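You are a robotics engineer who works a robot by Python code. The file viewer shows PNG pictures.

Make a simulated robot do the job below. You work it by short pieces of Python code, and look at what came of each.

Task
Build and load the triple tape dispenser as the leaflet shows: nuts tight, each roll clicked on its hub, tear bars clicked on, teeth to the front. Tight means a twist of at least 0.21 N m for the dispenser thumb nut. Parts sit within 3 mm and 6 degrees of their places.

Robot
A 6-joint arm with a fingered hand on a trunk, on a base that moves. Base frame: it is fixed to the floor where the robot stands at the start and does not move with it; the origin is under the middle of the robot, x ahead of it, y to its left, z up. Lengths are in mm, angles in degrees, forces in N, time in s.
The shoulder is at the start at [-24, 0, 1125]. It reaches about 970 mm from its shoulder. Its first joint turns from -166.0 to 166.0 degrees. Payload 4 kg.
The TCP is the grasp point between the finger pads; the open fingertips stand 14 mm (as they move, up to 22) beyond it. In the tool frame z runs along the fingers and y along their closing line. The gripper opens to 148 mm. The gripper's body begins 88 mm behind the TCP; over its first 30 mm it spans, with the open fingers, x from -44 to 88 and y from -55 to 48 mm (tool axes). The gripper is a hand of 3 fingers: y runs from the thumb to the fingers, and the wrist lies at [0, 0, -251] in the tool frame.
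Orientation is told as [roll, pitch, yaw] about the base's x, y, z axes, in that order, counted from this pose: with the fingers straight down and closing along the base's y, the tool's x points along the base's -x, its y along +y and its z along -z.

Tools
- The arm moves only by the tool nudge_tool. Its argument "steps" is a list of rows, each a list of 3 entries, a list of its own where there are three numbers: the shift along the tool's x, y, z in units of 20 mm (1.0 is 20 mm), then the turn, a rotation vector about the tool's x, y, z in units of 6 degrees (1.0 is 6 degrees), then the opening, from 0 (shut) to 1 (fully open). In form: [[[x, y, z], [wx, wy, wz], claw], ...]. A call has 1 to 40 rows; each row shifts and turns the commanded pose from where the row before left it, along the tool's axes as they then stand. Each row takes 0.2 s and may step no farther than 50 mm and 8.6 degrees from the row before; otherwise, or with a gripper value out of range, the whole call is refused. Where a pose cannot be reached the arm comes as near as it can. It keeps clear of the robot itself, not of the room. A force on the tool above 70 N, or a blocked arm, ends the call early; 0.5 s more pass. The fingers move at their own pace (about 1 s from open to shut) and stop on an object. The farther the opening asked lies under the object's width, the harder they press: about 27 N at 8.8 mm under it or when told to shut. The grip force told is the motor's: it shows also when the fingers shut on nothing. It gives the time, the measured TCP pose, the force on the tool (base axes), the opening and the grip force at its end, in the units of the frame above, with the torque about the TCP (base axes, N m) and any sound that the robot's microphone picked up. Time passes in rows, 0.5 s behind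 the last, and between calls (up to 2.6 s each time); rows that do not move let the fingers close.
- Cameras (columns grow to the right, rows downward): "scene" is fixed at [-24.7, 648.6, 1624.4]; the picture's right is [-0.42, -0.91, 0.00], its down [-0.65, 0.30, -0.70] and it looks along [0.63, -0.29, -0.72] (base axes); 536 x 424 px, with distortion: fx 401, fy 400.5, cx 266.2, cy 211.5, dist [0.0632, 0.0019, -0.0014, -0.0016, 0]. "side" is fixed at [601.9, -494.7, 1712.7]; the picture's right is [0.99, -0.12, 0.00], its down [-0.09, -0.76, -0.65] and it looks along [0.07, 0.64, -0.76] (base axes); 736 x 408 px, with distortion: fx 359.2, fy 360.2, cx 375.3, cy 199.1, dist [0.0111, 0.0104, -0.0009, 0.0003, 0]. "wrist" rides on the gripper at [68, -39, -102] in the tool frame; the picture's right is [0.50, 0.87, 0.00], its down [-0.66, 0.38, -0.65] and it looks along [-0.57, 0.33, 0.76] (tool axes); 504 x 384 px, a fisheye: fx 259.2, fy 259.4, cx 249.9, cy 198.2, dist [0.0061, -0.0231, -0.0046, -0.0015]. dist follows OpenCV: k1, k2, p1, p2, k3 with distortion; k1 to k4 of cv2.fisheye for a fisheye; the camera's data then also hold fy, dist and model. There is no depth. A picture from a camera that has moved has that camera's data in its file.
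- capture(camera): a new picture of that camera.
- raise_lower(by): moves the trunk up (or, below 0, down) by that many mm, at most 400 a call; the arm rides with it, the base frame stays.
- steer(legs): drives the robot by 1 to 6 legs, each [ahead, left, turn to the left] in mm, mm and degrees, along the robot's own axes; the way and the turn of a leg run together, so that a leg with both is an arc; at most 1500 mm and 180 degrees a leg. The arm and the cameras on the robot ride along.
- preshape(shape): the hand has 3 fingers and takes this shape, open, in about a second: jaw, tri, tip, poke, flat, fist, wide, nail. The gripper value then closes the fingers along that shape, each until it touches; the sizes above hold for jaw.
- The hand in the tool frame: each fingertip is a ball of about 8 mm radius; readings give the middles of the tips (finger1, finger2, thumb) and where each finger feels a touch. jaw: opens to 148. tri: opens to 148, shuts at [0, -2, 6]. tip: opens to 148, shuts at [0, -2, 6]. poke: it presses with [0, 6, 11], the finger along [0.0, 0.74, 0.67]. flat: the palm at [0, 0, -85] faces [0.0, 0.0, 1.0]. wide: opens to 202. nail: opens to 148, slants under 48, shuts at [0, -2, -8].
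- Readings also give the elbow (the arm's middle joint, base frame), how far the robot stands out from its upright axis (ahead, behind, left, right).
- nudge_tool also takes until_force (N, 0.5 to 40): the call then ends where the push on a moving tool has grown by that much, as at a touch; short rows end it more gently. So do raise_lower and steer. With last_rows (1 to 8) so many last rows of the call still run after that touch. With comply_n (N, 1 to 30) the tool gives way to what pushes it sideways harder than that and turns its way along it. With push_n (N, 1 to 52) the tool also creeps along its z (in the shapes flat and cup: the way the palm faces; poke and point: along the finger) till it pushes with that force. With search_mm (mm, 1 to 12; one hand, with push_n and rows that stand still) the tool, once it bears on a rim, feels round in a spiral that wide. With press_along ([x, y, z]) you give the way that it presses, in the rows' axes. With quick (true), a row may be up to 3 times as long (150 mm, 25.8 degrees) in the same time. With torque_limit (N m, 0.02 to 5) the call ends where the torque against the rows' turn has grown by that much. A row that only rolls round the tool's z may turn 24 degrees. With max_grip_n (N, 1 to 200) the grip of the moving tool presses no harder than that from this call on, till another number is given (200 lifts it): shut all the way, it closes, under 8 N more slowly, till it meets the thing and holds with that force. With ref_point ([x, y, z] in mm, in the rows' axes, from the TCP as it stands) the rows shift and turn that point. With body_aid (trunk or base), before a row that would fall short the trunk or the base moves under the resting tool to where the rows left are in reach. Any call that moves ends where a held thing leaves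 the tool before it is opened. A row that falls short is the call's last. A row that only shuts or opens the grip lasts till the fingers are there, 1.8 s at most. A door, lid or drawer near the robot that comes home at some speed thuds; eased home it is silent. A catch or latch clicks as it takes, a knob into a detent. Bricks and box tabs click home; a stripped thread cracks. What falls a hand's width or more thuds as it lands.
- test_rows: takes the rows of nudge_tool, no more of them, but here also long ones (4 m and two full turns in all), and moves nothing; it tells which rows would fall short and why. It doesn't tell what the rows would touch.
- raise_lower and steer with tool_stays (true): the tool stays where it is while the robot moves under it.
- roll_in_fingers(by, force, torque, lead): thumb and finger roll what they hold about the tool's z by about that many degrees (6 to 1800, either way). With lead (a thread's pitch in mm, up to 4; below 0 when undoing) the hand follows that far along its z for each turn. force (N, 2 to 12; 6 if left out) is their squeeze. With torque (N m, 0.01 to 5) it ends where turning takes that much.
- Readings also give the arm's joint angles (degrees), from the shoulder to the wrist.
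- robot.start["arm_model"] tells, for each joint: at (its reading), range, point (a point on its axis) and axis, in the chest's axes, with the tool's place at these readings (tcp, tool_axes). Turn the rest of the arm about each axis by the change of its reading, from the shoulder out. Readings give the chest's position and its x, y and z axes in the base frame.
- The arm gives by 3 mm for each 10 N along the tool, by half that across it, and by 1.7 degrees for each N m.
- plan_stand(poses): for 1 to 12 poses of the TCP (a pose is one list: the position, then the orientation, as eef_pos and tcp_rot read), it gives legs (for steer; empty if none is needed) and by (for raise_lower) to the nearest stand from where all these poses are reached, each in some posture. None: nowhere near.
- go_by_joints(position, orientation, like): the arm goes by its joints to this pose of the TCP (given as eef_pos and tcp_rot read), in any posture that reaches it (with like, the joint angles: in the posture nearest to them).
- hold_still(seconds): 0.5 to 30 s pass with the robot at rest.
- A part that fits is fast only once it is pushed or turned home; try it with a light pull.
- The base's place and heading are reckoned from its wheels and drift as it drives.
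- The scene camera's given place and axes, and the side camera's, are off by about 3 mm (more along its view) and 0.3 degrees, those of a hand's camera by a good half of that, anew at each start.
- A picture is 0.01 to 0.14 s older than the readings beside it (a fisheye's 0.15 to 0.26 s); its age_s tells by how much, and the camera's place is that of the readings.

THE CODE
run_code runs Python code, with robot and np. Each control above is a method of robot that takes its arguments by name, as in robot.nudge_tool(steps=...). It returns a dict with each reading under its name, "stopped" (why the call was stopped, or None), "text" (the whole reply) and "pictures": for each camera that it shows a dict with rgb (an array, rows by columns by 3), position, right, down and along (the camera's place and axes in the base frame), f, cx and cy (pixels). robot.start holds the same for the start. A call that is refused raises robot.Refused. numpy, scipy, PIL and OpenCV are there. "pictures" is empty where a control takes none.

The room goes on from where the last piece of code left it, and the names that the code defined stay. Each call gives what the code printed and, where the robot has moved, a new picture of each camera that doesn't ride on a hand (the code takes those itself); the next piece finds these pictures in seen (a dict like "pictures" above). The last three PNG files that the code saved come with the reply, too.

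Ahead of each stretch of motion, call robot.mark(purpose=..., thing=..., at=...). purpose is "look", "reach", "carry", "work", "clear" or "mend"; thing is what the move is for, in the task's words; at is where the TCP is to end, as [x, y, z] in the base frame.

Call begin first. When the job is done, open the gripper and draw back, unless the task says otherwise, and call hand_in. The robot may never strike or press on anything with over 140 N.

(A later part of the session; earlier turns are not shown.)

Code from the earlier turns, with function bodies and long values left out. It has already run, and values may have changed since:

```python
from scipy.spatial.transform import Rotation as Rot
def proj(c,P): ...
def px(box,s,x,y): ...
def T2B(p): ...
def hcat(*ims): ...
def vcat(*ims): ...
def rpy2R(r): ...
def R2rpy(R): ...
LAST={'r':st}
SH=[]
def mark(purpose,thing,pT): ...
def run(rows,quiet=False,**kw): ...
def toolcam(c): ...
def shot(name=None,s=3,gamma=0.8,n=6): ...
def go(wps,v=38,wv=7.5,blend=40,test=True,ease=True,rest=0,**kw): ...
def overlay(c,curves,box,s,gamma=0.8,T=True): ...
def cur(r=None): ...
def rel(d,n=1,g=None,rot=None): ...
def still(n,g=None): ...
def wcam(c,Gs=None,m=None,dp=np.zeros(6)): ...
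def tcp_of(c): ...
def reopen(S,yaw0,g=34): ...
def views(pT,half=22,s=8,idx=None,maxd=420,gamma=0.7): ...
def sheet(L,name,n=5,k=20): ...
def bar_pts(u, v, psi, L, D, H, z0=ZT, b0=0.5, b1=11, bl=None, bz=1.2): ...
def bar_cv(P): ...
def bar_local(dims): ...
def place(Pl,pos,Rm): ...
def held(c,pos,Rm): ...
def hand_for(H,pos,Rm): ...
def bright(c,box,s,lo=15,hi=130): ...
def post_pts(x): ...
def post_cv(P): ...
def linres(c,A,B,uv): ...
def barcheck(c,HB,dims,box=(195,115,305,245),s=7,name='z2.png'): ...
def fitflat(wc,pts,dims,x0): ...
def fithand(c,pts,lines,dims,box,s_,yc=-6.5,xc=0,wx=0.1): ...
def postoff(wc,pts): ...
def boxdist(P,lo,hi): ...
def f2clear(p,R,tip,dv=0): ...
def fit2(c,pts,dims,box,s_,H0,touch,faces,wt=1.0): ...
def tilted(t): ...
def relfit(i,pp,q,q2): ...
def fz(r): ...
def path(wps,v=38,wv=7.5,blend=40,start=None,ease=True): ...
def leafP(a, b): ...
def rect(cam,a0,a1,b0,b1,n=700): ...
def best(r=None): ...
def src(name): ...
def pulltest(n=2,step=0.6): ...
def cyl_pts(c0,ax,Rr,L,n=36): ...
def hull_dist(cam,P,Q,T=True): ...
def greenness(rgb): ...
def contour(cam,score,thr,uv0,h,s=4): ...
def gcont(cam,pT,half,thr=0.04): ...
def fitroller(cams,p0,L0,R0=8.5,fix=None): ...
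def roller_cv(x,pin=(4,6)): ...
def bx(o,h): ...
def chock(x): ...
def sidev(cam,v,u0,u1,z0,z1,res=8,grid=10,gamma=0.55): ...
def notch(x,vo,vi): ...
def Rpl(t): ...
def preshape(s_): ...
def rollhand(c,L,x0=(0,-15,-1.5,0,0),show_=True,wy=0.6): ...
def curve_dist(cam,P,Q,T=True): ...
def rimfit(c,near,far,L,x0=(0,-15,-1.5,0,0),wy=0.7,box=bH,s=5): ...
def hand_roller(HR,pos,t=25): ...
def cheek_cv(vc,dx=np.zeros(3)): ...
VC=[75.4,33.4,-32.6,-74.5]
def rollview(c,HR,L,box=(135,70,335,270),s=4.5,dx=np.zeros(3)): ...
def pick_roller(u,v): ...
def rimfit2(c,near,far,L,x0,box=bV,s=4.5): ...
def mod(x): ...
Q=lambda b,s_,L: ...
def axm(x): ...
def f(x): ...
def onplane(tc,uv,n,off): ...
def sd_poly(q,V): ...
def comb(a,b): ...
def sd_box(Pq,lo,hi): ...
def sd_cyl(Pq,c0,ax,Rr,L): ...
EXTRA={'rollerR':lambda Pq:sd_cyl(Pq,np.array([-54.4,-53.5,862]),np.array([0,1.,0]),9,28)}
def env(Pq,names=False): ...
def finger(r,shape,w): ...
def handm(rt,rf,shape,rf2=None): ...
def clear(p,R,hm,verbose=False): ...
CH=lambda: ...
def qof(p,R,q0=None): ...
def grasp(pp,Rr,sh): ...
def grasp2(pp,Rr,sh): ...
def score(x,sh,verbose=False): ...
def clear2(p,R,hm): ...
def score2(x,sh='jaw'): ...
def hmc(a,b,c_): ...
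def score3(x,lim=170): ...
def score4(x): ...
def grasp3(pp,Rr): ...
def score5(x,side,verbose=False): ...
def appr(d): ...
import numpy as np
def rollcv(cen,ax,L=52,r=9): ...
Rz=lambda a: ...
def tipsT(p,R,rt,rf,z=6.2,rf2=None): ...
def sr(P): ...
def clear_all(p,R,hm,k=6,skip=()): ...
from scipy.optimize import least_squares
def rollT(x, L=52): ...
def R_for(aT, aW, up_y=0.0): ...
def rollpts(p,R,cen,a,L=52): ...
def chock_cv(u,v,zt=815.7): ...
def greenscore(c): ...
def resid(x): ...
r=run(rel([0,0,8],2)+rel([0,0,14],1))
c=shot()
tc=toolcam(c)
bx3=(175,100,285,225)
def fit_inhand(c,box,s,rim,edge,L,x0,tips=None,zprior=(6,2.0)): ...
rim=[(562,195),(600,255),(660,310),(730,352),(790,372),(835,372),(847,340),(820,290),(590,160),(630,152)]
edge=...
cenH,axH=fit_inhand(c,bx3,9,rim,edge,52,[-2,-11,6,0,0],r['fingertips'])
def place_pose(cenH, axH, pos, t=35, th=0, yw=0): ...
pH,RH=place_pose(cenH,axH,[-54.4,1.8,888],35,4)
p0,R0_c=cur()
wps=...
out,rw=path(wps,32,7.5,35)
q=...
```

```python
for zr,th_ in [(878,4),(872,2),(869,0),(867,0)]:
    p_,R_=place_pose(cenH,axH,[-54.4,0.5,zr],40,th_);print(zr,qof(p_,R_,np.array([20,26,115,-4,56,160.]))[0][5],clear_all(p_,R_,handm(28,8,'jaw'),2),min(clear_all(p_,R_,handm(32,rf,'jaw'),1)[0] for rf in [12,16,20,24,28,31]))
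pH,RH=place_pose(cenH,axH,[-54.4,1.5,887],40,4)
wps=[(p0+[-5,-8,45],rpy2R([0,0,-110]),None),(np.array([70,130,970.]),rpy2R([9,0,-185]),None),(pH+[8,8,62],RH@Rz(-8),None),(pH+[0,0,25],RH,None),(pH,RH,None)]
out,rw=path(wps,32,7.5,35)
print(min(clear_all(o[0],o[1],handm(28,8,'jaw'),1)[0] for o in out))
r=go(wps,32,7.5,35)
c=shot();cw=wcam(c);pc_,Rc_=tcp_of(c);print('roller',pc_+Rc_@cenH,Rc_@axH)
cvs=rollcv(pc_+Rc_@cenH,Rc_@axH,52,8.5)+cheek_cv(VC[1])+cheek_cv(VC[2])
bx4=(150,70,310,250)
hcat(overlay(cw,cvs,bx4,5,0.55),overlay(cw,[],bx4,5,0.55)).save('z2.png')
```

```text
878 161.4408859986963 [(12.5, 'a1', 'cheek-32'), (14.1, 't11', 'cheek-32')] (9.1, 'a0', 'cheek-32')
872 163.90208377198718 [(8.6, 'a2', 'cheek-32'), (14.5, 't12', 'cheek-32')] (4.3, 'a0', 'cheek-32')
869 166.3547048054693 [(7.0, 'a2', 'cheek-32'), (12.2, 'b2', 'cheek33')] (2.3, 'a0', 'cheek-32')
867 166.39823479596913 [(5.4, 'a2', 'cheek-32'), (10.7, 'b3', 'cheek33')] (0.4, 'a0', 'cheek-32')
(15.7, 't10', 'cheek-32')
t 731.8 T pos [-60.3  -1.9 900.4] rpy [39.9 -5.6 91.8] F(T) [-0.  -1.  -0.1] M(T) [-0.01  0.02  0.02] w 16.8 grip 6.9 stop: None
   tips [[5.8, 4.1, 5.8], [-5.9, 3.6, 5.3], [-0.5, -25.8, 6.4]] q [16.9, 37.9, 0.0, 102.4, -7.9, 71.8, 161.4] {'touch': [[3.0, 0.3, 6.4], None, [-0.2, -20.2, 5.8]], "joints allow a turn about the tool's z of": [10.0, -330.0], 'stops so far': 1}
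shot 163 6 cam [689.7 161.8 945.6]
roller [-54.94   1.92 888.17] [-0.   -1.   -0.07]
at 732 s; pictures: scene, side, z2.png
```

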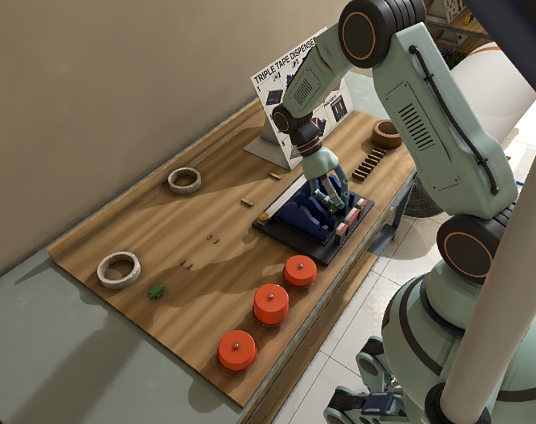

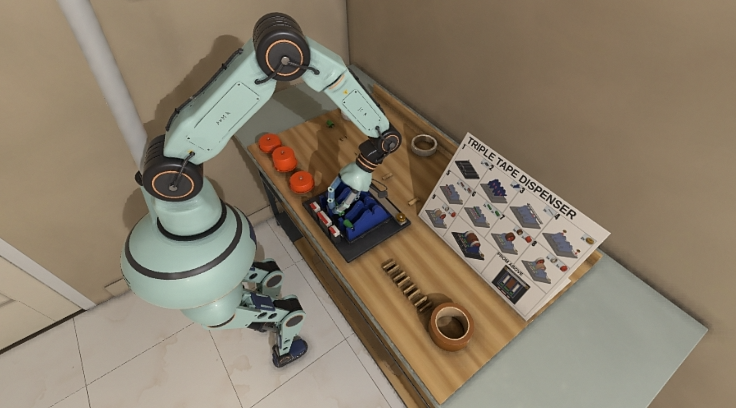

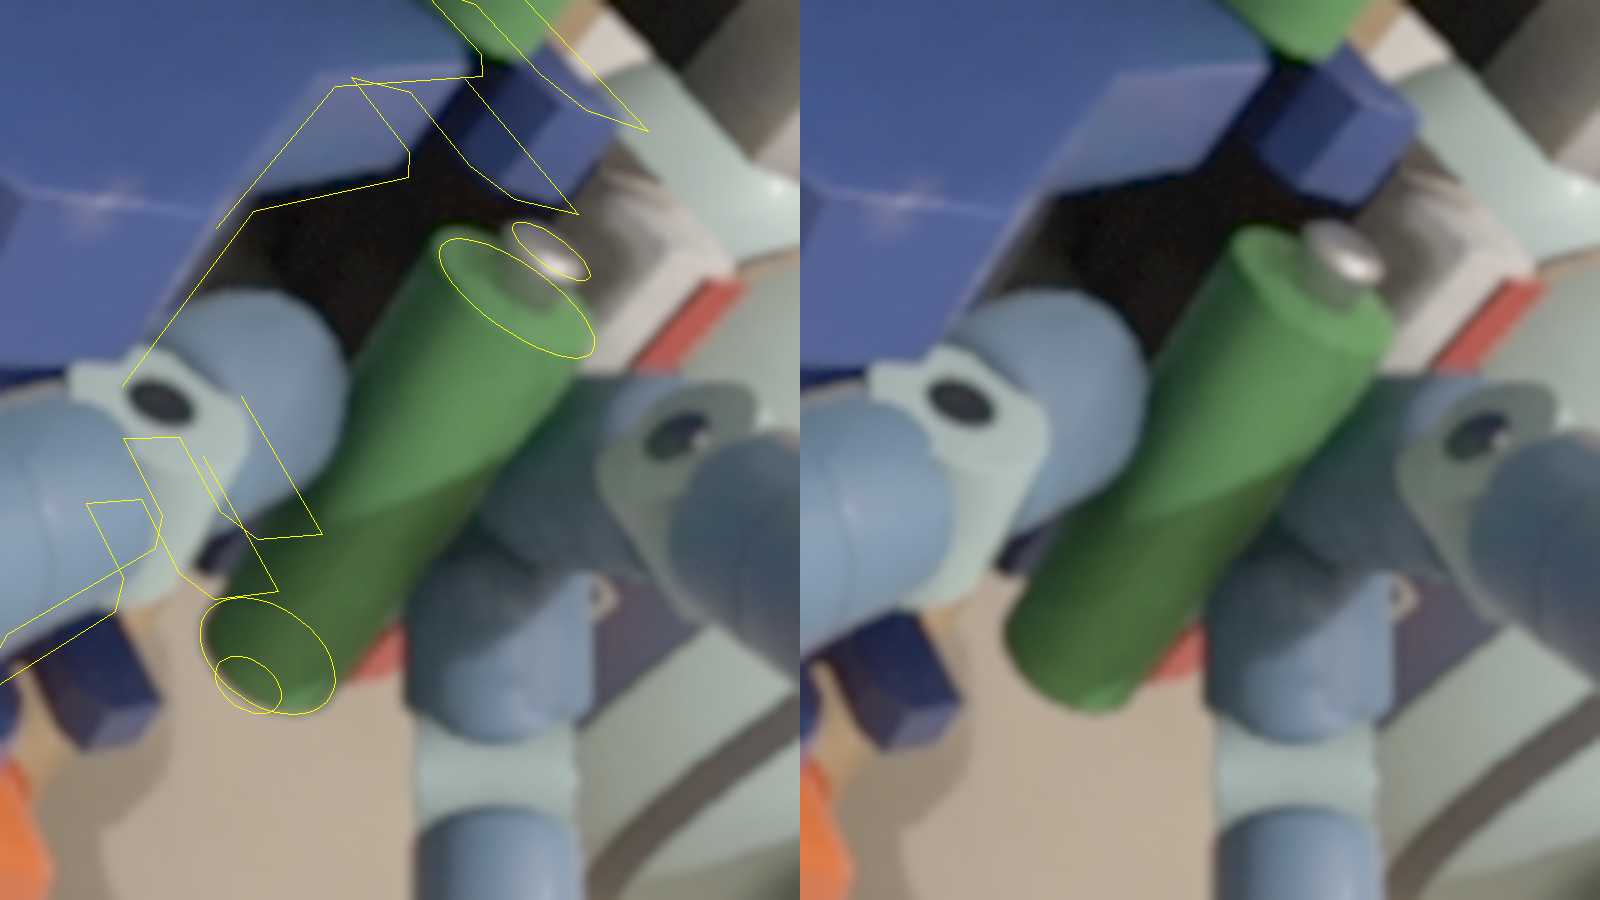

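```python
print([np.round(x,1).tolist() for x in cheek_cv(VC[2])][0])
def fit_off(cw,pts,box,s,prior=2.0):
    P=np.array([p for p,_ in pts],float);uv=np.array([px(box,s,*q) for _,q in pts])
    f=lambda x:np.r_[(proj(cw,T2B(P+x))-uv).ravel(),x/prior*0.4]
    s_=least_squares(f,np.zeros(3));cov=np.linalg.inv(s_.jac.T@s_.jac)*0.4**2
    print('scene seen shifted by',s_.x,'sd',np.sqrt(np.diag(cov)).round(2),'res',s_.fun[:-3].round(1));return s_.x
b5=(160,75,290,135);b6=(145,180,205,230)
vcat(overlay(cw,[],b5,11,0.5),hcat(overlay(cw,[],b6,11,0.4),overlay(cw,cheek_cv(VC[0])+cheek_cv(VC[1]),b6,11,0.4))).save('z2.png')
```

```text
[[-72.6, -38.6, 850.0], [-72.6, -38.6, 874.1], [-62.0, -38.6, 874.1], [-58.7, -38.6, 869.5], [-58.7, -38.6, 857.2], [-50.1, -38.6, 857.2], [-50.1, -38.6, 869.5], [-46.8, -38.6, 874.1], [-24.0, -38.6, 883.0], [-4.0, -38.6, 902.0]]
at 732 s; pictures: z2.png
```

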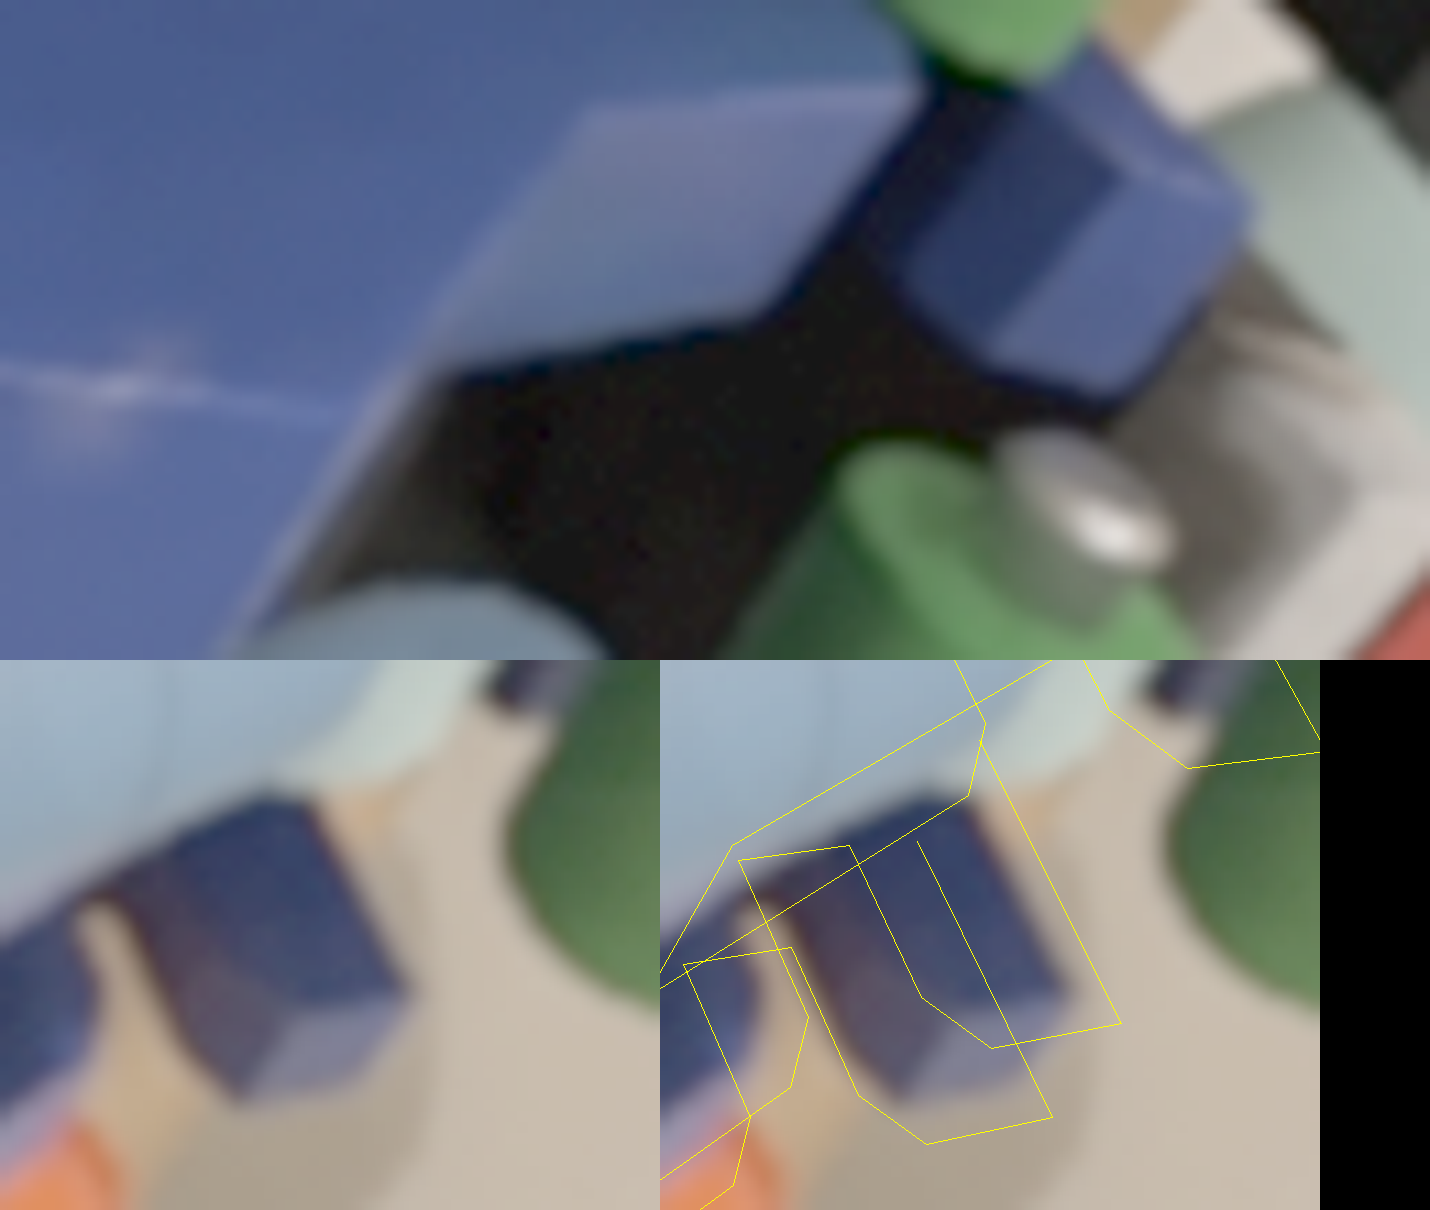

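```python
def fit_pose(c,pts,sp=1.2,sr=0.4,spx=0.5):
    # pts: (P in T, uv); fits a correction of the tool pose (about the TCP); returns true TCP pose in T
    p,R=tcp_of(c);tc=toolcam(c)
    P=np.array([a for a,_ in pts],float);uv=np.array([b for _,b in pts],float)
    def f(x):
        Rr=Rot.from_rotvec(np.radians(x[3:])).as_matrix()@R
        return np.r_[((proj(tc,(P-p-x[:3])@Rr)-uv)/spx).ravel(),x[:3]/sp,x[3:]/sr]
    s_=least_squares(f,np.zeros(6));x=s_.x;cov=np.linalg.inv(s_.jac.T@s_.jac)
    print('dp',x[:3],'dr',x[3:],'sd',np.sqrt(np.diag(cov)).round(2),'res px',(s_.fun[:-6]*spx).round(1))
    return p+x[:3],Rot.from_rotvec(np.radians(x[3:])).as_matrix()@R
def ovT(c,p,R,cvs,box,s,g=0.55): return overlay(toolcam(c),[(np.asarray(k,float)-p)@R for k in cvs],box,s,g,T=False)
A=lambda x,y:px(b5,11,x,y);B=lambda x,y:px(b6,11,x,y-660)
pts=[((-62,-38.6,874.1),A(1122,170)),((-62,-26.6,874.1),A(975,362)),((-46.8,-38.6,874.1),A(930,84)),((-46.8,-26.6,874.1),A(765,315)),((-24,-38.6,883.3),A(588,108)),
     ((-71.8,-38.6,874.1),A(1260,203)),((-71.8,-26.6,874.1),A(1115,403)),
     ((-62,69.4,874.1),B(295,1018)),((-62,81.4,874.1),B(238,1108)),((-71.8,69.4,874.1),B(412,995))]
pT_,RT_=fit_pose(c,pts)
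rim=[(432,240),(450,272),(490,312),(540,343),(578,354),(595,335),(585,305),(455,226),(480,232)]
edge=[(405,285),(365,360),(255,525),(220,585),(205,635),(225,680),(265,705),(300,713),(325,700),(365,645),(410,580),(470,500),(530,425),(572,375)]
cen2,ax2=fit_inhand(c,bx4,5,rim,edge,52,[-2,-11,6,0,0],r['fingertips'])
for cn,an in ((cenH,axH),(cen2,ax2)):
    C=pT_+RT_@cn;a=RT_@an;print('roller',C,a,'ends',C+26*a,C-26*a)
ovT(c,pT_,RT_,rollcv(pT_+RT_@cen2,RT_@ax2,52,8.5)+cheek_cv(VC[0])+cheek_cv(VC[1])+cheek_cv(VC[2]),bx4,6).save('z2.png')
```

```text
dp [-0.02 -1.03  2.84] dr [0.28 0.06 0.52] sd [0.37 0.2  0.31 0.16 0.27 0.15] res px [ 1.6 -0.3  0.7 -0.  -1.5  0.6 -1.3 -0.5  0.5  0.2  0.4  0.7 -0.3 -1.   0.3 -0.1 -0.5  0.4  0.5  0.1]
cen [ -1.97 -12.61   6.2 ] a [ 1.    0.04 -0.  ] r 8.704527847299799 rms 0.62 sd [0.32 0.14 0.56 0.   0.01 0.07]
roller [-55.01   1.   891.02] [ 0.01 -1.   -0.07] ends [-54.82 -24.93 889.11] [-55.19  26.93 892.93]
roller [-54.89   0.39 890.48] [ 0.02 -1.   -0.07] ends [-54.46 -25.53 888.54] [-55.31  26.32 892.43]
at 732 s; pictures: z2.png
```

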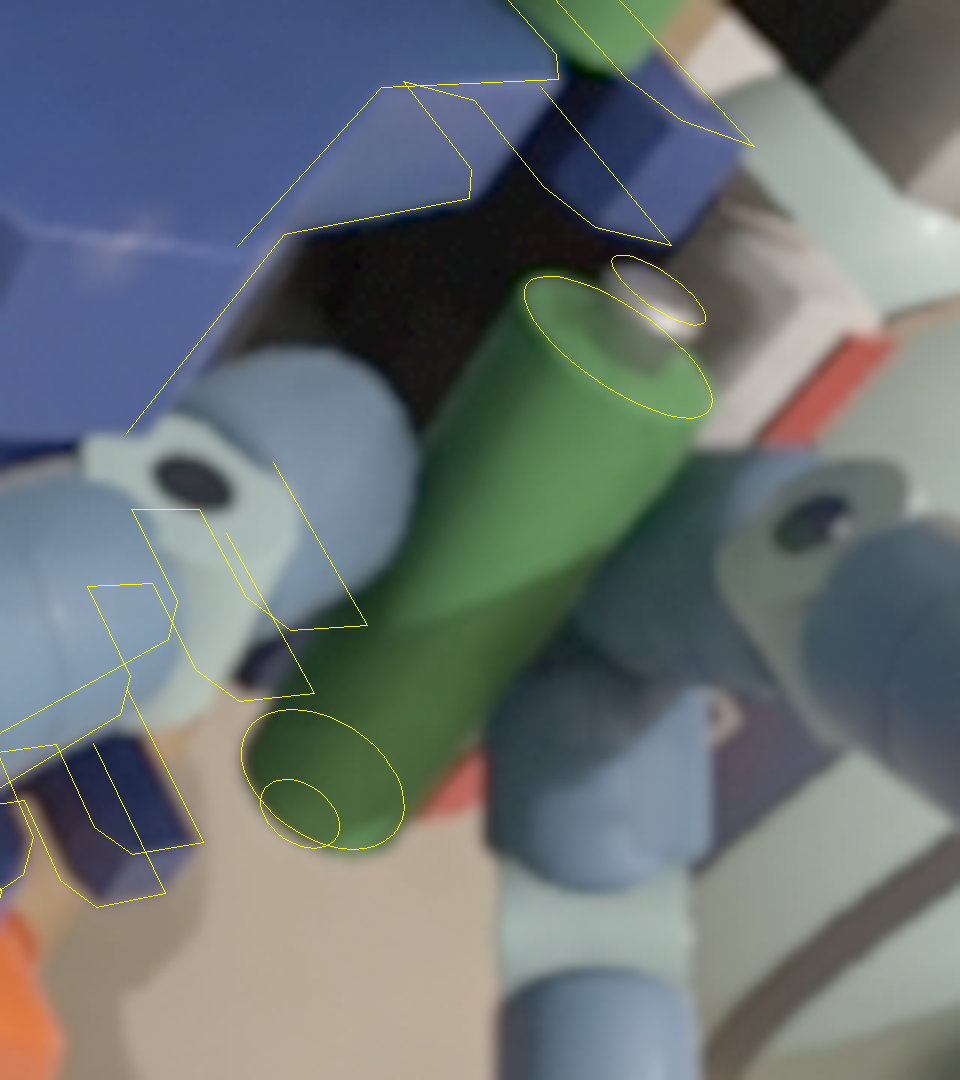

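```python
mark('carry','long roller',place_pose(cenH,axH,[-54.4,0.5,866],40,0)[0])
r=run(rel([0.4,0,-12],6),until_force=1.5)
c=shot();cw=wcam(c);pc_,Rc_=tcp_of(c);print('roller by reading',pc_+Rc_@cenH)
pE=pc_+[0,-1,2.8]
b5=(160,90,290,175)
vcat(overlay(cw,[],b5,10,0.5),hcat(ovT(c,pE,RT_,rollcv(pE+RT_@cen2,RT_@ax2,52,8.5)+cheek_cv(VC[0])+cheek_cv(VC[1])+cheek_cv(VC[2]),bx4,4),overlay(cw,[],(145,190,205,240),11,0.4))).save('z2.png')
```

```text
t 733.6 T pos [-60.3  -2.2 891.1] rpy [39.8 -5.6 91.8] F(T) [ 0.7 -0.3  0. ] M(T) [-0.02  0.01  0.01] w 16.5 grip 7.0 stop: stopped in row 6: the force on the tool changed by as much as was asked; the commanded pose now lies on the row's line, as far along as the tool got
   tips [[5.9, 3.8, 6.4], [-6.5, 4.2, 5.4], [-0.5, -25.8, 6.4]] q [16.8, 39.0, 0.0, 102.3, -7.9, 70.8, 161.6] {'touch': [[3.1, 0.7, 6.5], None, [-0.3, -19.9, 5.8]], "joints allow a turn about the tool's z of": [10.0, -330.0], 'stops so far': 1, 'stopped in row 6': "the force on the tool changed by as much as was asked; the commanded pose now lies on the row's line, as far along as the tool got"}
shot 164 6 cam [690.6 162.6 936.5]
roller by reading [-54.59   1.83 878.89]
at 734 s; pictures: scene, side, z2.png
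```

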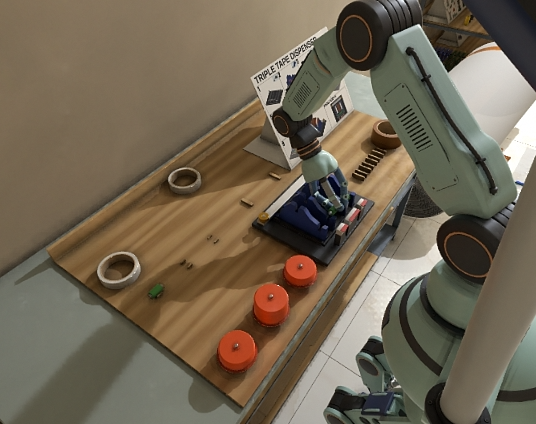

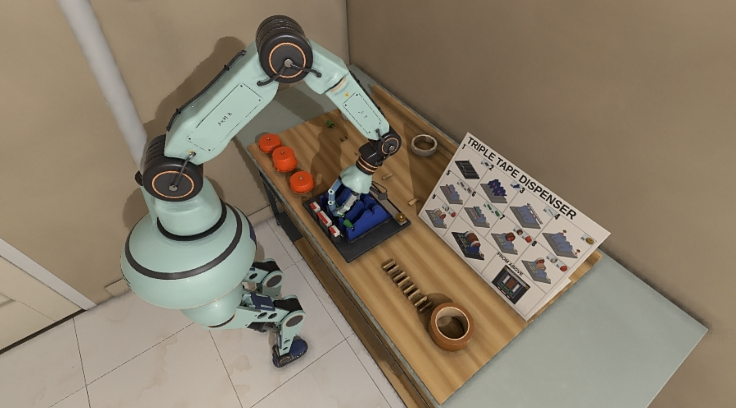

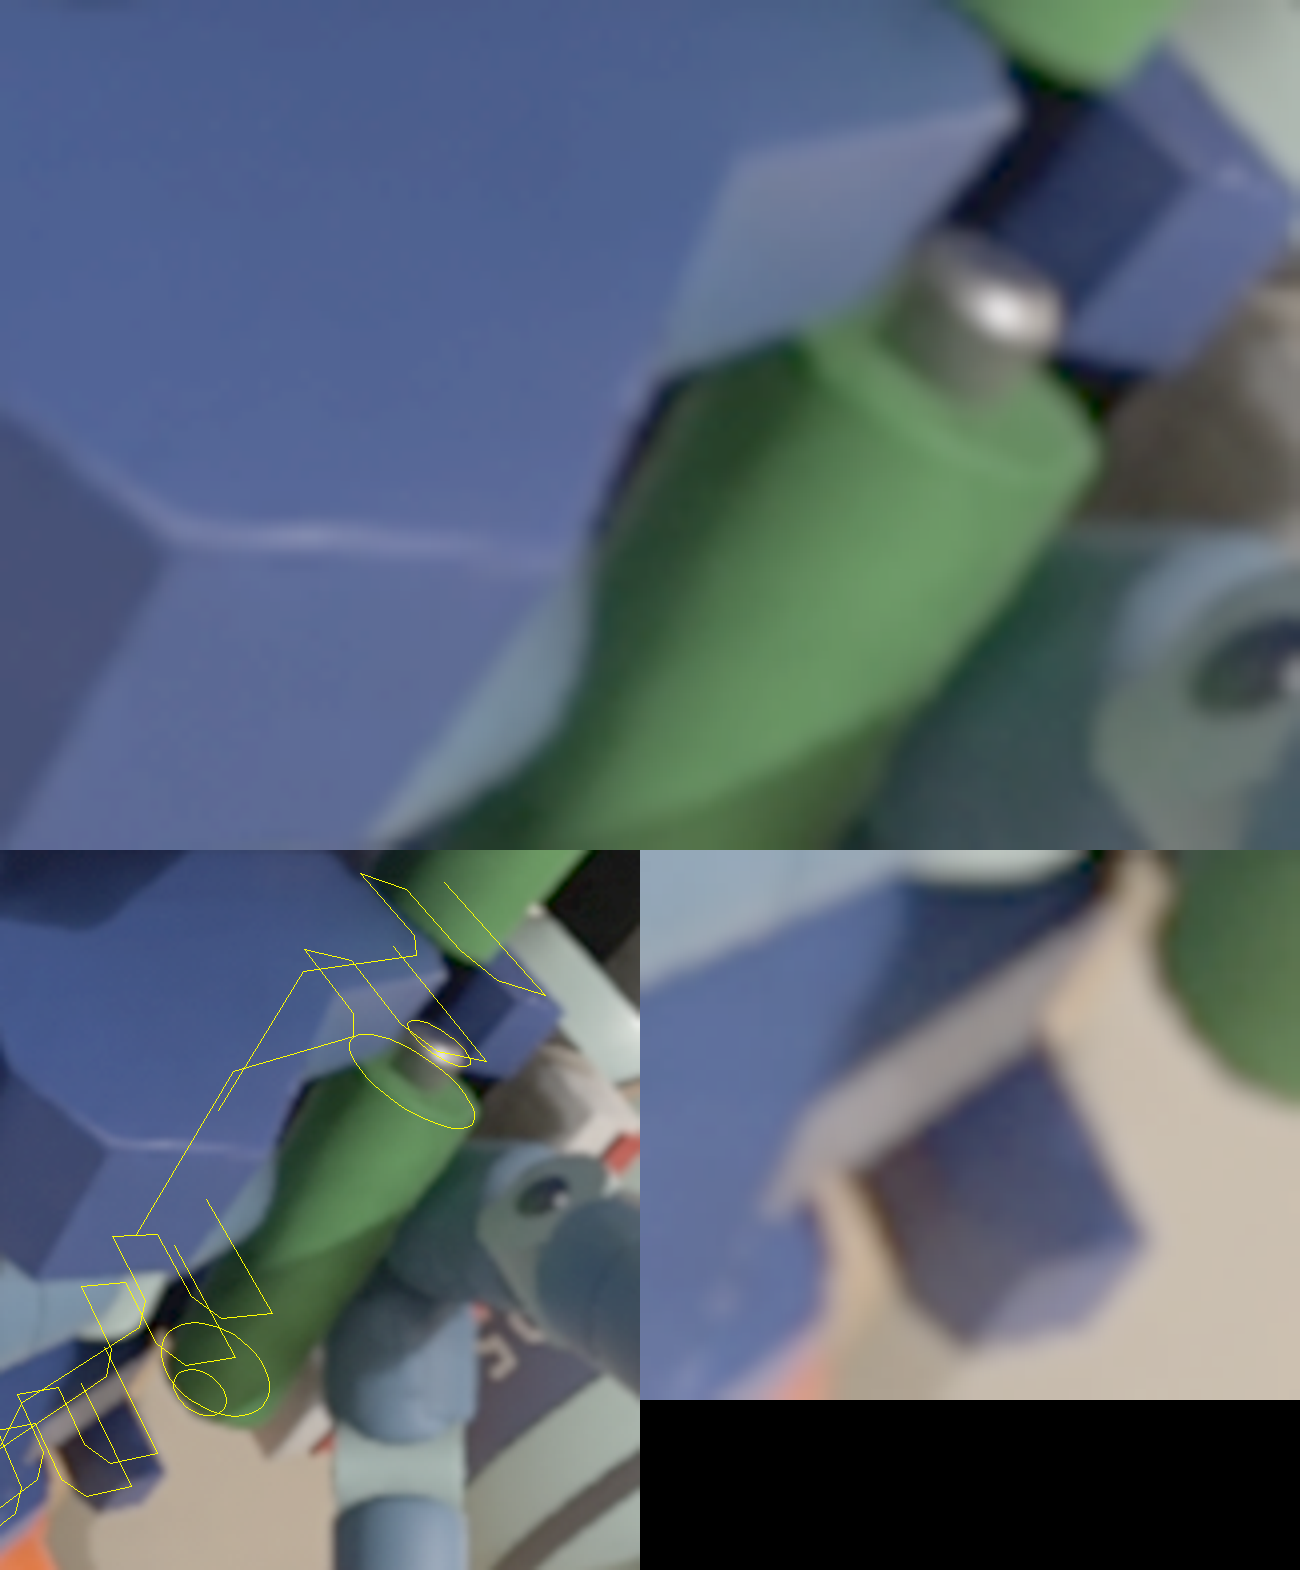

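```python
b6=(145,190,205,240)
A=lambda x,y:px(b5,10,x,y);B=lambda x,y:px(b6,11,x-640,y-850)
pts=[((-62,-38.6,874.1),A(1192,178)),((-62,-26.6,874.1),A(1055,355)),((-46.8,-38.6,874.1),A(1025,102)),((-24,-38.6,883.3),A(745,155)),
     ((-71.8,-38.6,874.1),A(1303,208)),((-71.8,-26.6,874.1),A(1170,380)),
     ((-62,81.4,874.1),B(968,1350)),((-71.8,69.4,874.1),B(1150,1238))]
pT_,RT_=fit_pose(c,pts)
for cn,an in ((cenH,axH),(cen2,ax2)):
    C=pT_+RT_@cn;a=RT_@an;print('roller',C,a,'ends',C+26*a,C-26*a)
hcat(ovT(c,pT_,RT_,rollcv(pT_+RT_@cenH,RT_@axH,52,8.5)+cheek_cv(VC[0])+cheek_cv(VC[1])+cheek_cv(VC[2]),bx4,5),ovT(c,pT_,RT_,[],bx4,5)).save('z2.png')
r=robot.hold_still(seconds=0.5) if False else None
```

```text
dp [ 1.24 -0.64 -0.59] dr [-0.09 -0.25  1.04] sd [0.42 0.22 0.29 0.16 0.25 0.16] res px [ 1.4 -0.5 -0.4 -0.4 -1.5  0.8  0.1  0.3  1.   0.1 -0.7 -0.6 -0.3  0.3  0.5 -0.2]
roller [-53.37   1.26 878.32] [ 0.02 -1.   -0.07] ends [-52.97 -24.67 876.52] [-53.78  27.2  880.12]
roller [-53.24   0.65 877.79] [ 0.02 -1.   -0.07] ends [-52.59 -25.27 875.95] [-53.89  26.58 879.62]
at 734 s; pictures: z2.png
```

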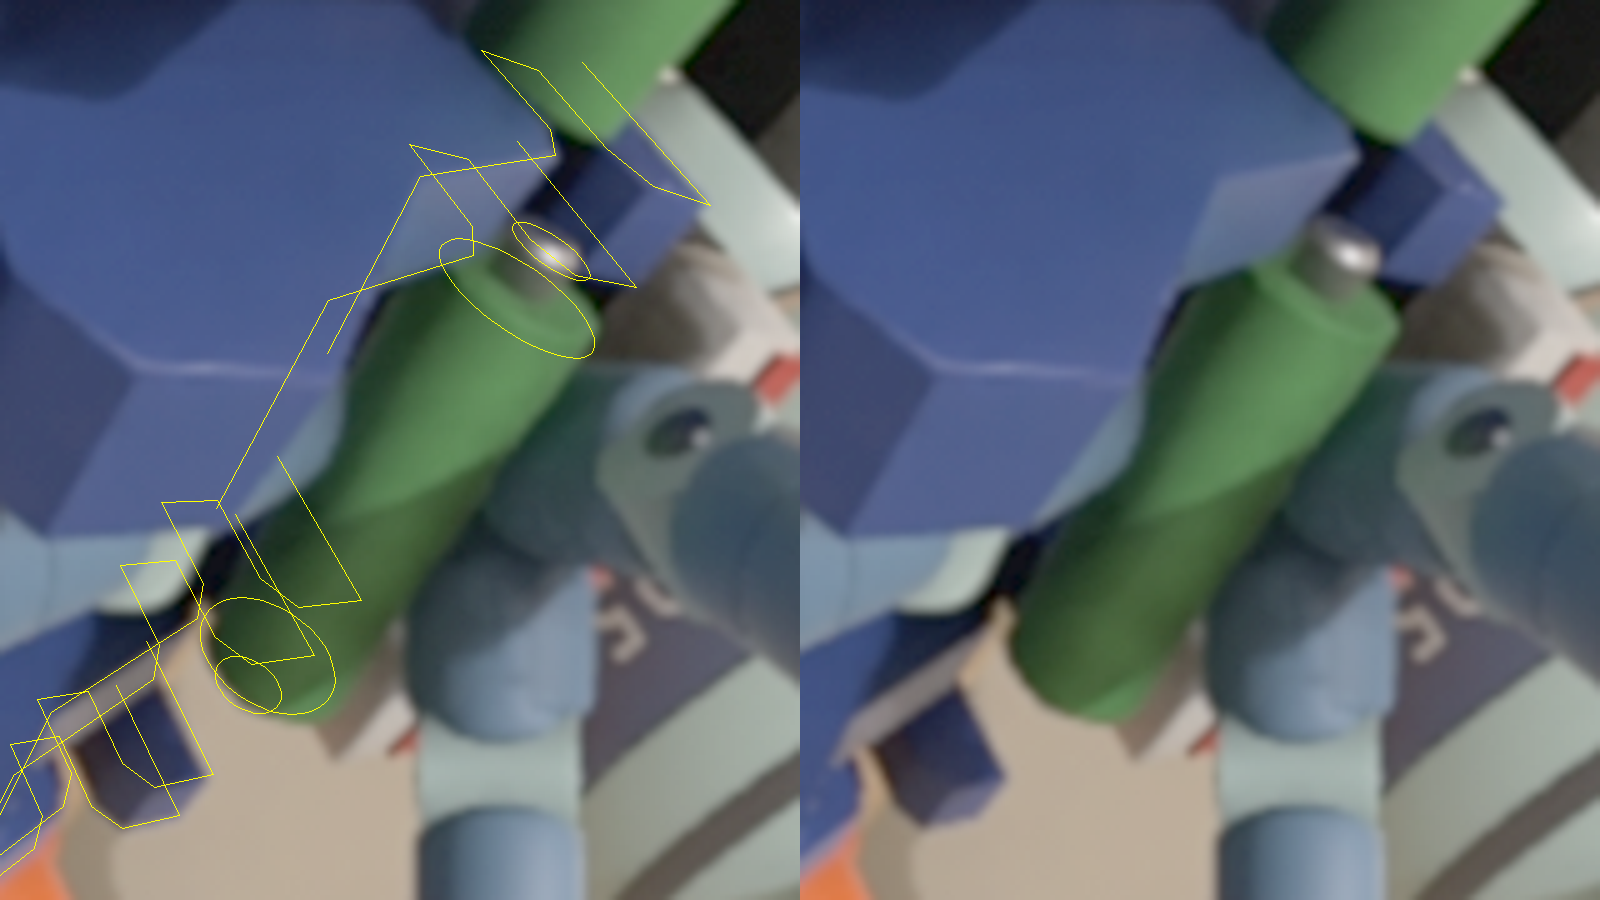

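```python
r=run(rel([-0.8,-1.2,0.6],2)+still(2))
c=shot();cw=wcam(c);pc_,Rc_=tcp_of(c);print('roller by reading',pc_+Rc_@cenH)
pE=pT_+[-0.8,-1.2,0.6]
vcat(overlay(cw,[],b5,10,0.5),hcat(ovT(c,pE,RT_,rollcv(pE+RT_@cenH,RT_@axH,52,8.5)+cheek_cv(VC[0])+cheek_cv(VC[1])+cheek_cv(VC[2]),bx4,4),overlay(cw,[],b6,11,0.4))).save('z2.png')
```

```text
t 734.7 T pos [-60.6  -3.  892. ] rpy [39.8 -5.6 91.8] F(T) [ 0.3 -0.1  0.7] M(T) [ 0.02 -0.04 -0.02] w 16.5 grip 6.7 stop: None
   tips [[5.9, 3.8, 6.4], [-6.5, 4.2, 5.4], [-0.5, -25.8, 6.4]] q [17.0, 38.9, 0.0, 102.3, -7.9, 70.8, 161.5] {'mean force': [1.01, 0.93, 0.36], 'touch': [[3.0, 0.7, 6.4], None, [-0.4, -20.5, 6.3]], "joints allow a turn about the tool's z of": [10.0, -330.0], 'stops so far': 1}
shot 165 6 cam [690.5 160.7 936.6]
roller by reading [-55.07   0.68 879.47]
at 735 s; pictures: scene, side, z2.png
```

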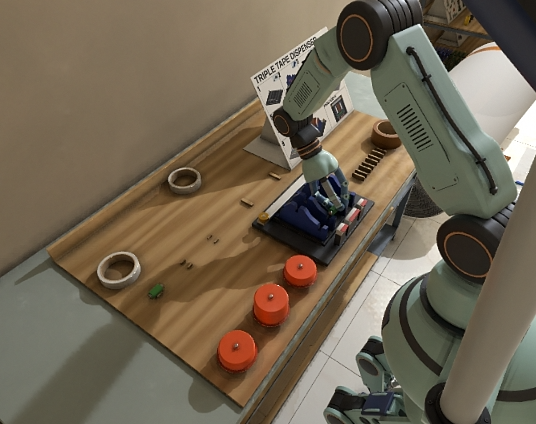

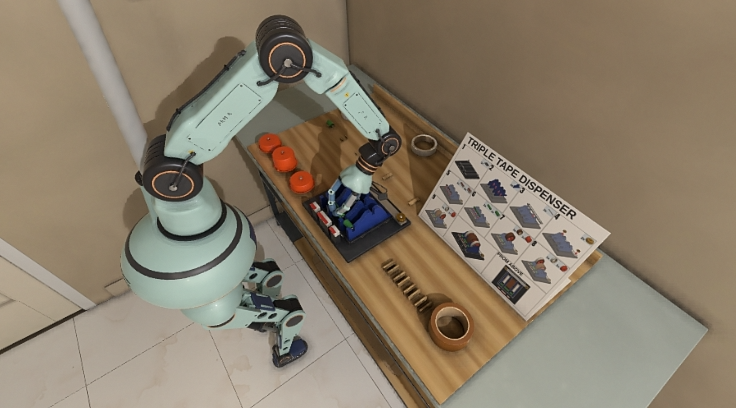

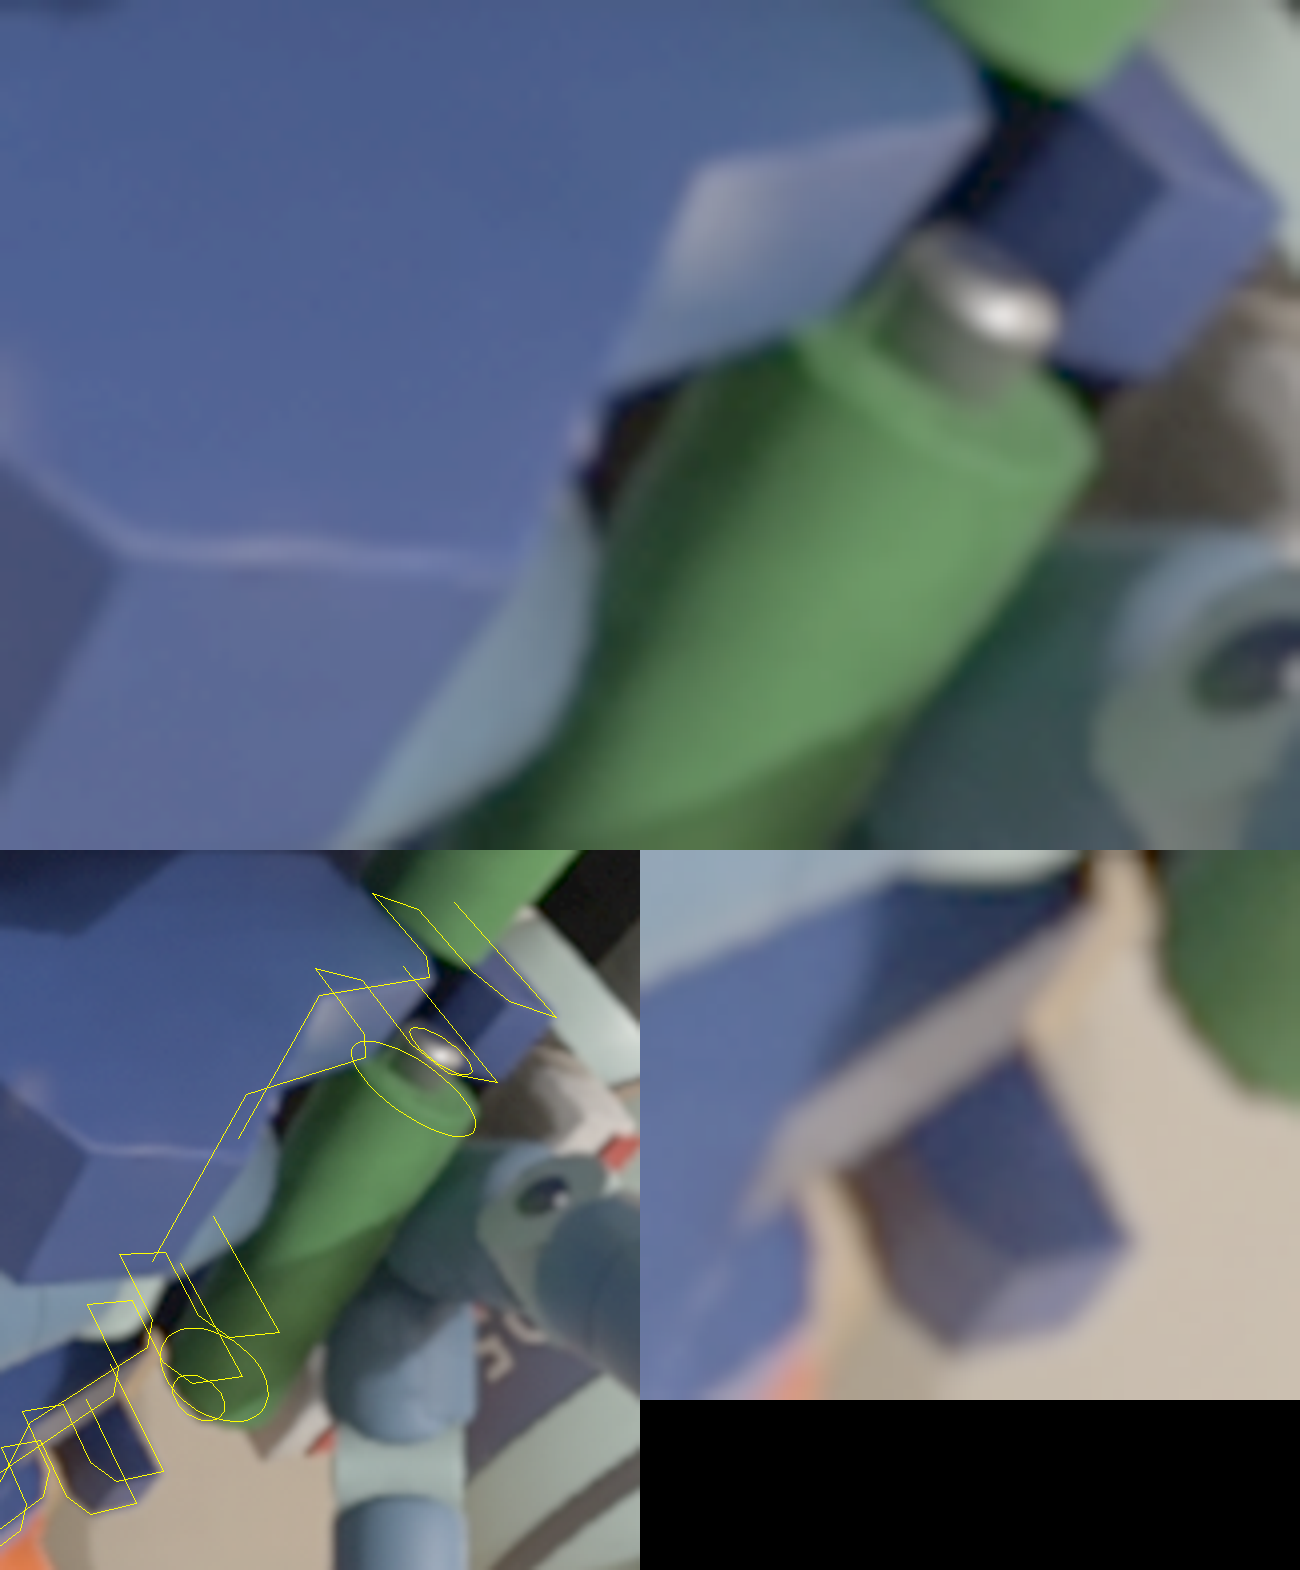

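```python
pts=[((-62,-38.6,874.1),A(1172,182)),((-46.8,-38.6,874.1),A(998,110)),((-46.8,-26.6,874.1),A(835,318)),((-24,-38.6,883.3),A(700,168)),
     ((-71.8,-38.6,874.1),A(1285,210)),((-71.8,-26.6,874.1),A(1150,385)),
     ((-62,81.4,874.1),B(955,1355)),((-71.8,69.4,874.1),B(1138,1243))]
pT_,RT_=fit_pose(c,pts)
b7=(180,105,280,225)
i0=overlay(toolcam(SH[162]),[],b7,7,0.6,T=False);i1=overlay(toolcam(c),[],b7,7,0.45,T=False)
hcat(overlay(toolcam(SH[162]),rollcv(cenH,axH,52,8.5),b7,7,0.6,T=False),overlay(toolcam(c),rollcv(cenH,axH,52,8.5),b7,7,0.45,T=False)).save('z2.png')
C=pT_+RT_@cenH;a=RT_@axH;print('roller',C,a,'ends',C+26*a,C-26*a)
```

```text
dp [ 0.78 -0.18 -1.08] dr [ 0.14 -0.25  0.63] sd [0.41 0.23 0.29 0.16 0.26 0.16] res px [ 1.2 -0.4 -1.4  0.6 -1.3  0.   0.8 -0.   0.8  0.3 -0.5 -0.6 -0.1  0.2  0.5 -0.2]
roller [-54.28   0.59 878.43] [ 0.01 -1.   -0.07] ends [-53.99 -25.34 876.61] [-54.57  26.52 880.25]
at 735 s; pictures: z2.png
```

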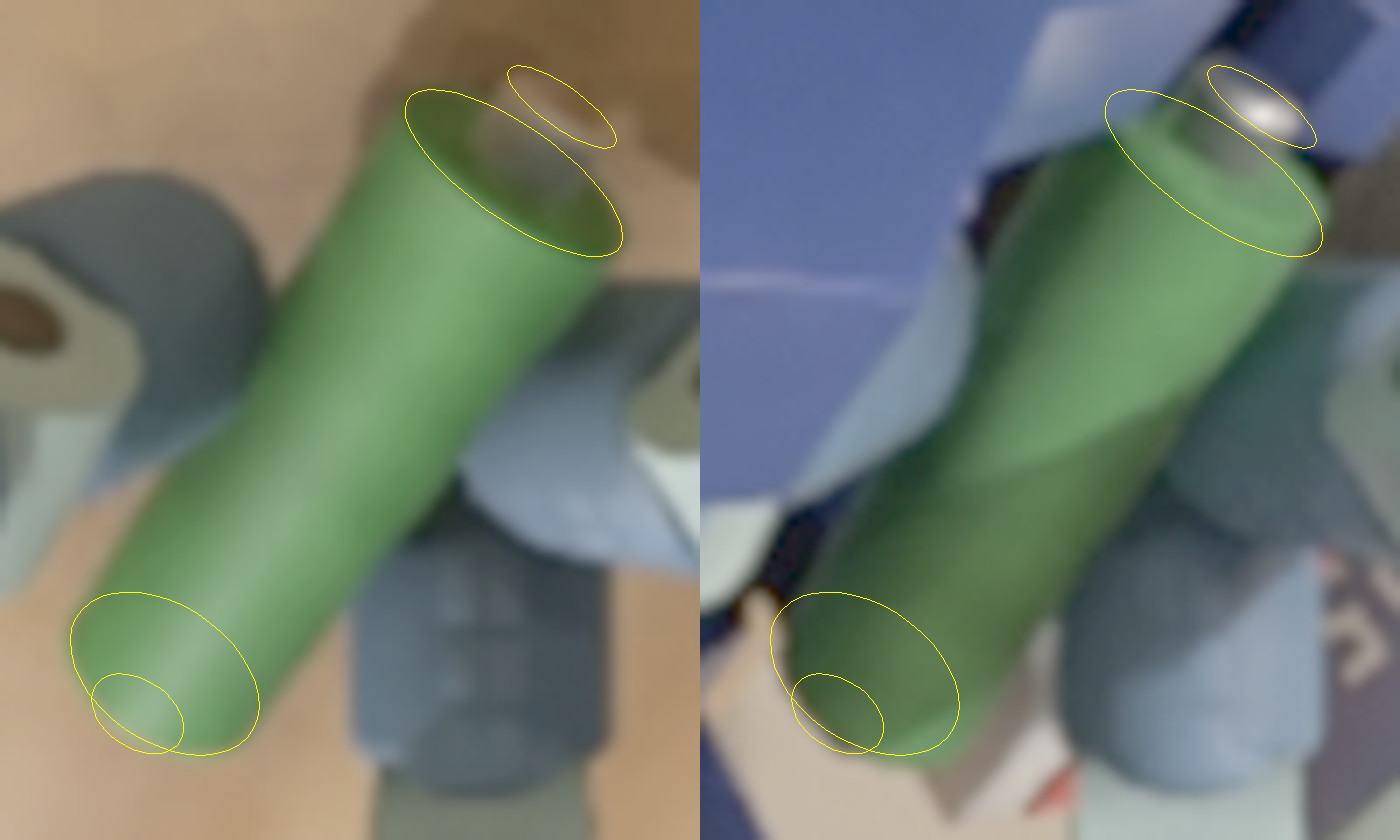

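```python
rim=[(425,130),(460,170),(520,212),(575,238),(612,238),(630,210),(615,180),(590,158)]
edge=[(345,175),(300,255),(170,505),(125,565),(92,620),(90,665),(115,718),(165,755),(225,768),(262,755),(305,690),(370,590),(450,485),(520,385),(590,285)]
cen3,ax3=fit_inhand(c,b7,7,rim,edge,52,[-2,-11,6,0,0],LAST['r']['fingertips'])
C=pT_+RT_@cen3;a=RT_@ax3;print('roller',C,a,'ends',C+26*a,C-26*a)
overlay(toolcam(c),rollcv(cen3,ax3,52,8.5),b7,9,0.45,T=False).save('z2.png')
```

```text
cen [ -1.61 -11.8    5.3 ] a [1.   0.01 0.03] r 8.747062699122955 rms 0.52 sd [0.3  0.14 0.51 0.   0.01 0.07]
roller [-54.19  -0.49 879.07] [ 0.02 -0.99 -0.11] ends [-53.68 -26.32 876.12] [-54.7   25.33 882.01]
at 735 s; pictures: z2.png
```

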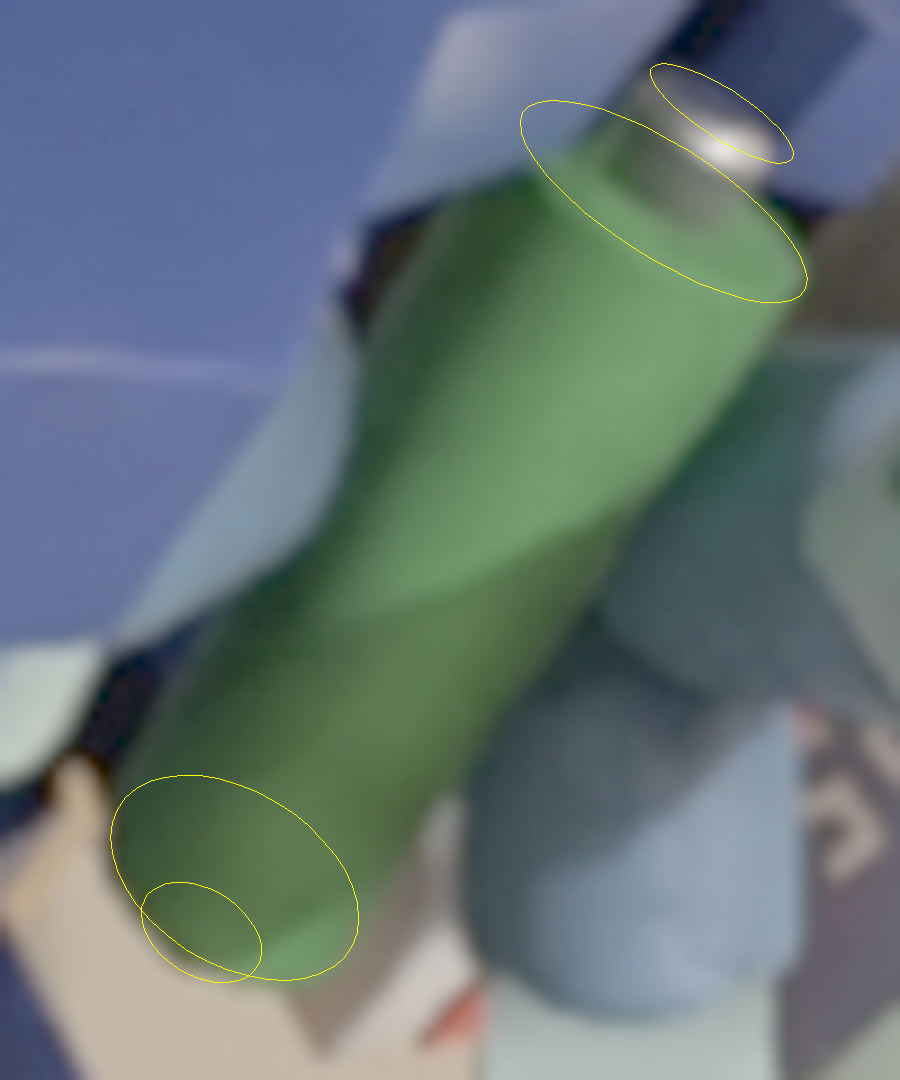

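```python
def delta_rows(pT_,RT_,cen,ax,Cgoal,agoal,n,g=None):
    # rows that bring the held roller from its measured place to Cgoal/agoal
    a=RT_@ax;Rd=Rot.align_vectors([agoal],[a])[0]
    Rn=Rd.as_matrix()@RT_;pn=np.array(Cgoal)-Rn@cen
    return rel(pn-pT_,n,g=g,rot=np.degrees(Rd.as_rotvec())),pn,Rn
rows,pn,Rn=delta_rows(pT_,RT_,cen3,ax3,[-54.4,0.0,873],[0,-1,-0.02],8)
print(pn-pT_,rows[0],robot.test_rows(steps=rows)['text'].split('\n')[0])
r=run(rows,until_force=1.5)
c=shot();cw=wcam(c);pc_,Rc_=tcp_of(c);print('roller by reading',pc_+Rc_@cen3,Rc_@ax3)
hcat(ovT(c,pn,Rn,rollcv(pn+Rn@cen3,Rn@ax3,52,8.5)+cheek_cv(VC[0])+cheek_cv(VC[1])+cheek_cv(VC[2]),bx4,5),ovT(c,pn,Rn,[],bx4,5,0.45)).save('z2.png')
```

```text
[-0.26  1.68 -5.84] [[-0.00694900585614233, -0.022942797777145467, 0.02950652278074229], [-0.0016991006313234202, 0.07067284555828758, 0.08967923565805264], 0.0] every row is in reach
t 735.8 T pos [-60.2  -3.6 891. ] rpy [40.1 -4.7 91.8] F(T) [ 0.7  0.1 -0.4] M(T) [ 0.02 -0.01 -0.02] w 16.6 grip 7.4 stop: stopped in row 3: the force on the tool changed by as much as was asked; the commanded pose now lies on the row's line, as far along as the tool got
   tips [[5.9, 3.8, 6.4], [-6.5, 4.2, 5.4], [-0.5, -25.8, 6.4]] q [16.6, 39.0, 0.0, 102.3, -8.5, 70.7, 162.6] {'touch': [None, None, [-0.5, -21.0, 5.5]], "joints allow a turn about the tool's z of": [10.0, -330.0], 'stops so far': 1, 'stopped in row 3': "the force on the tool changed by as much as was asked; the commanded pose now lies on the row's line, as far along as the tool got"}
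shot 166 6 cam [690.  161.2 938.2]
roller by reading [-54.74  -0.97 879.52] [ 0.01 -1.   -0.1 ]
at 736 s; pictures: scene, side, z2.png
```

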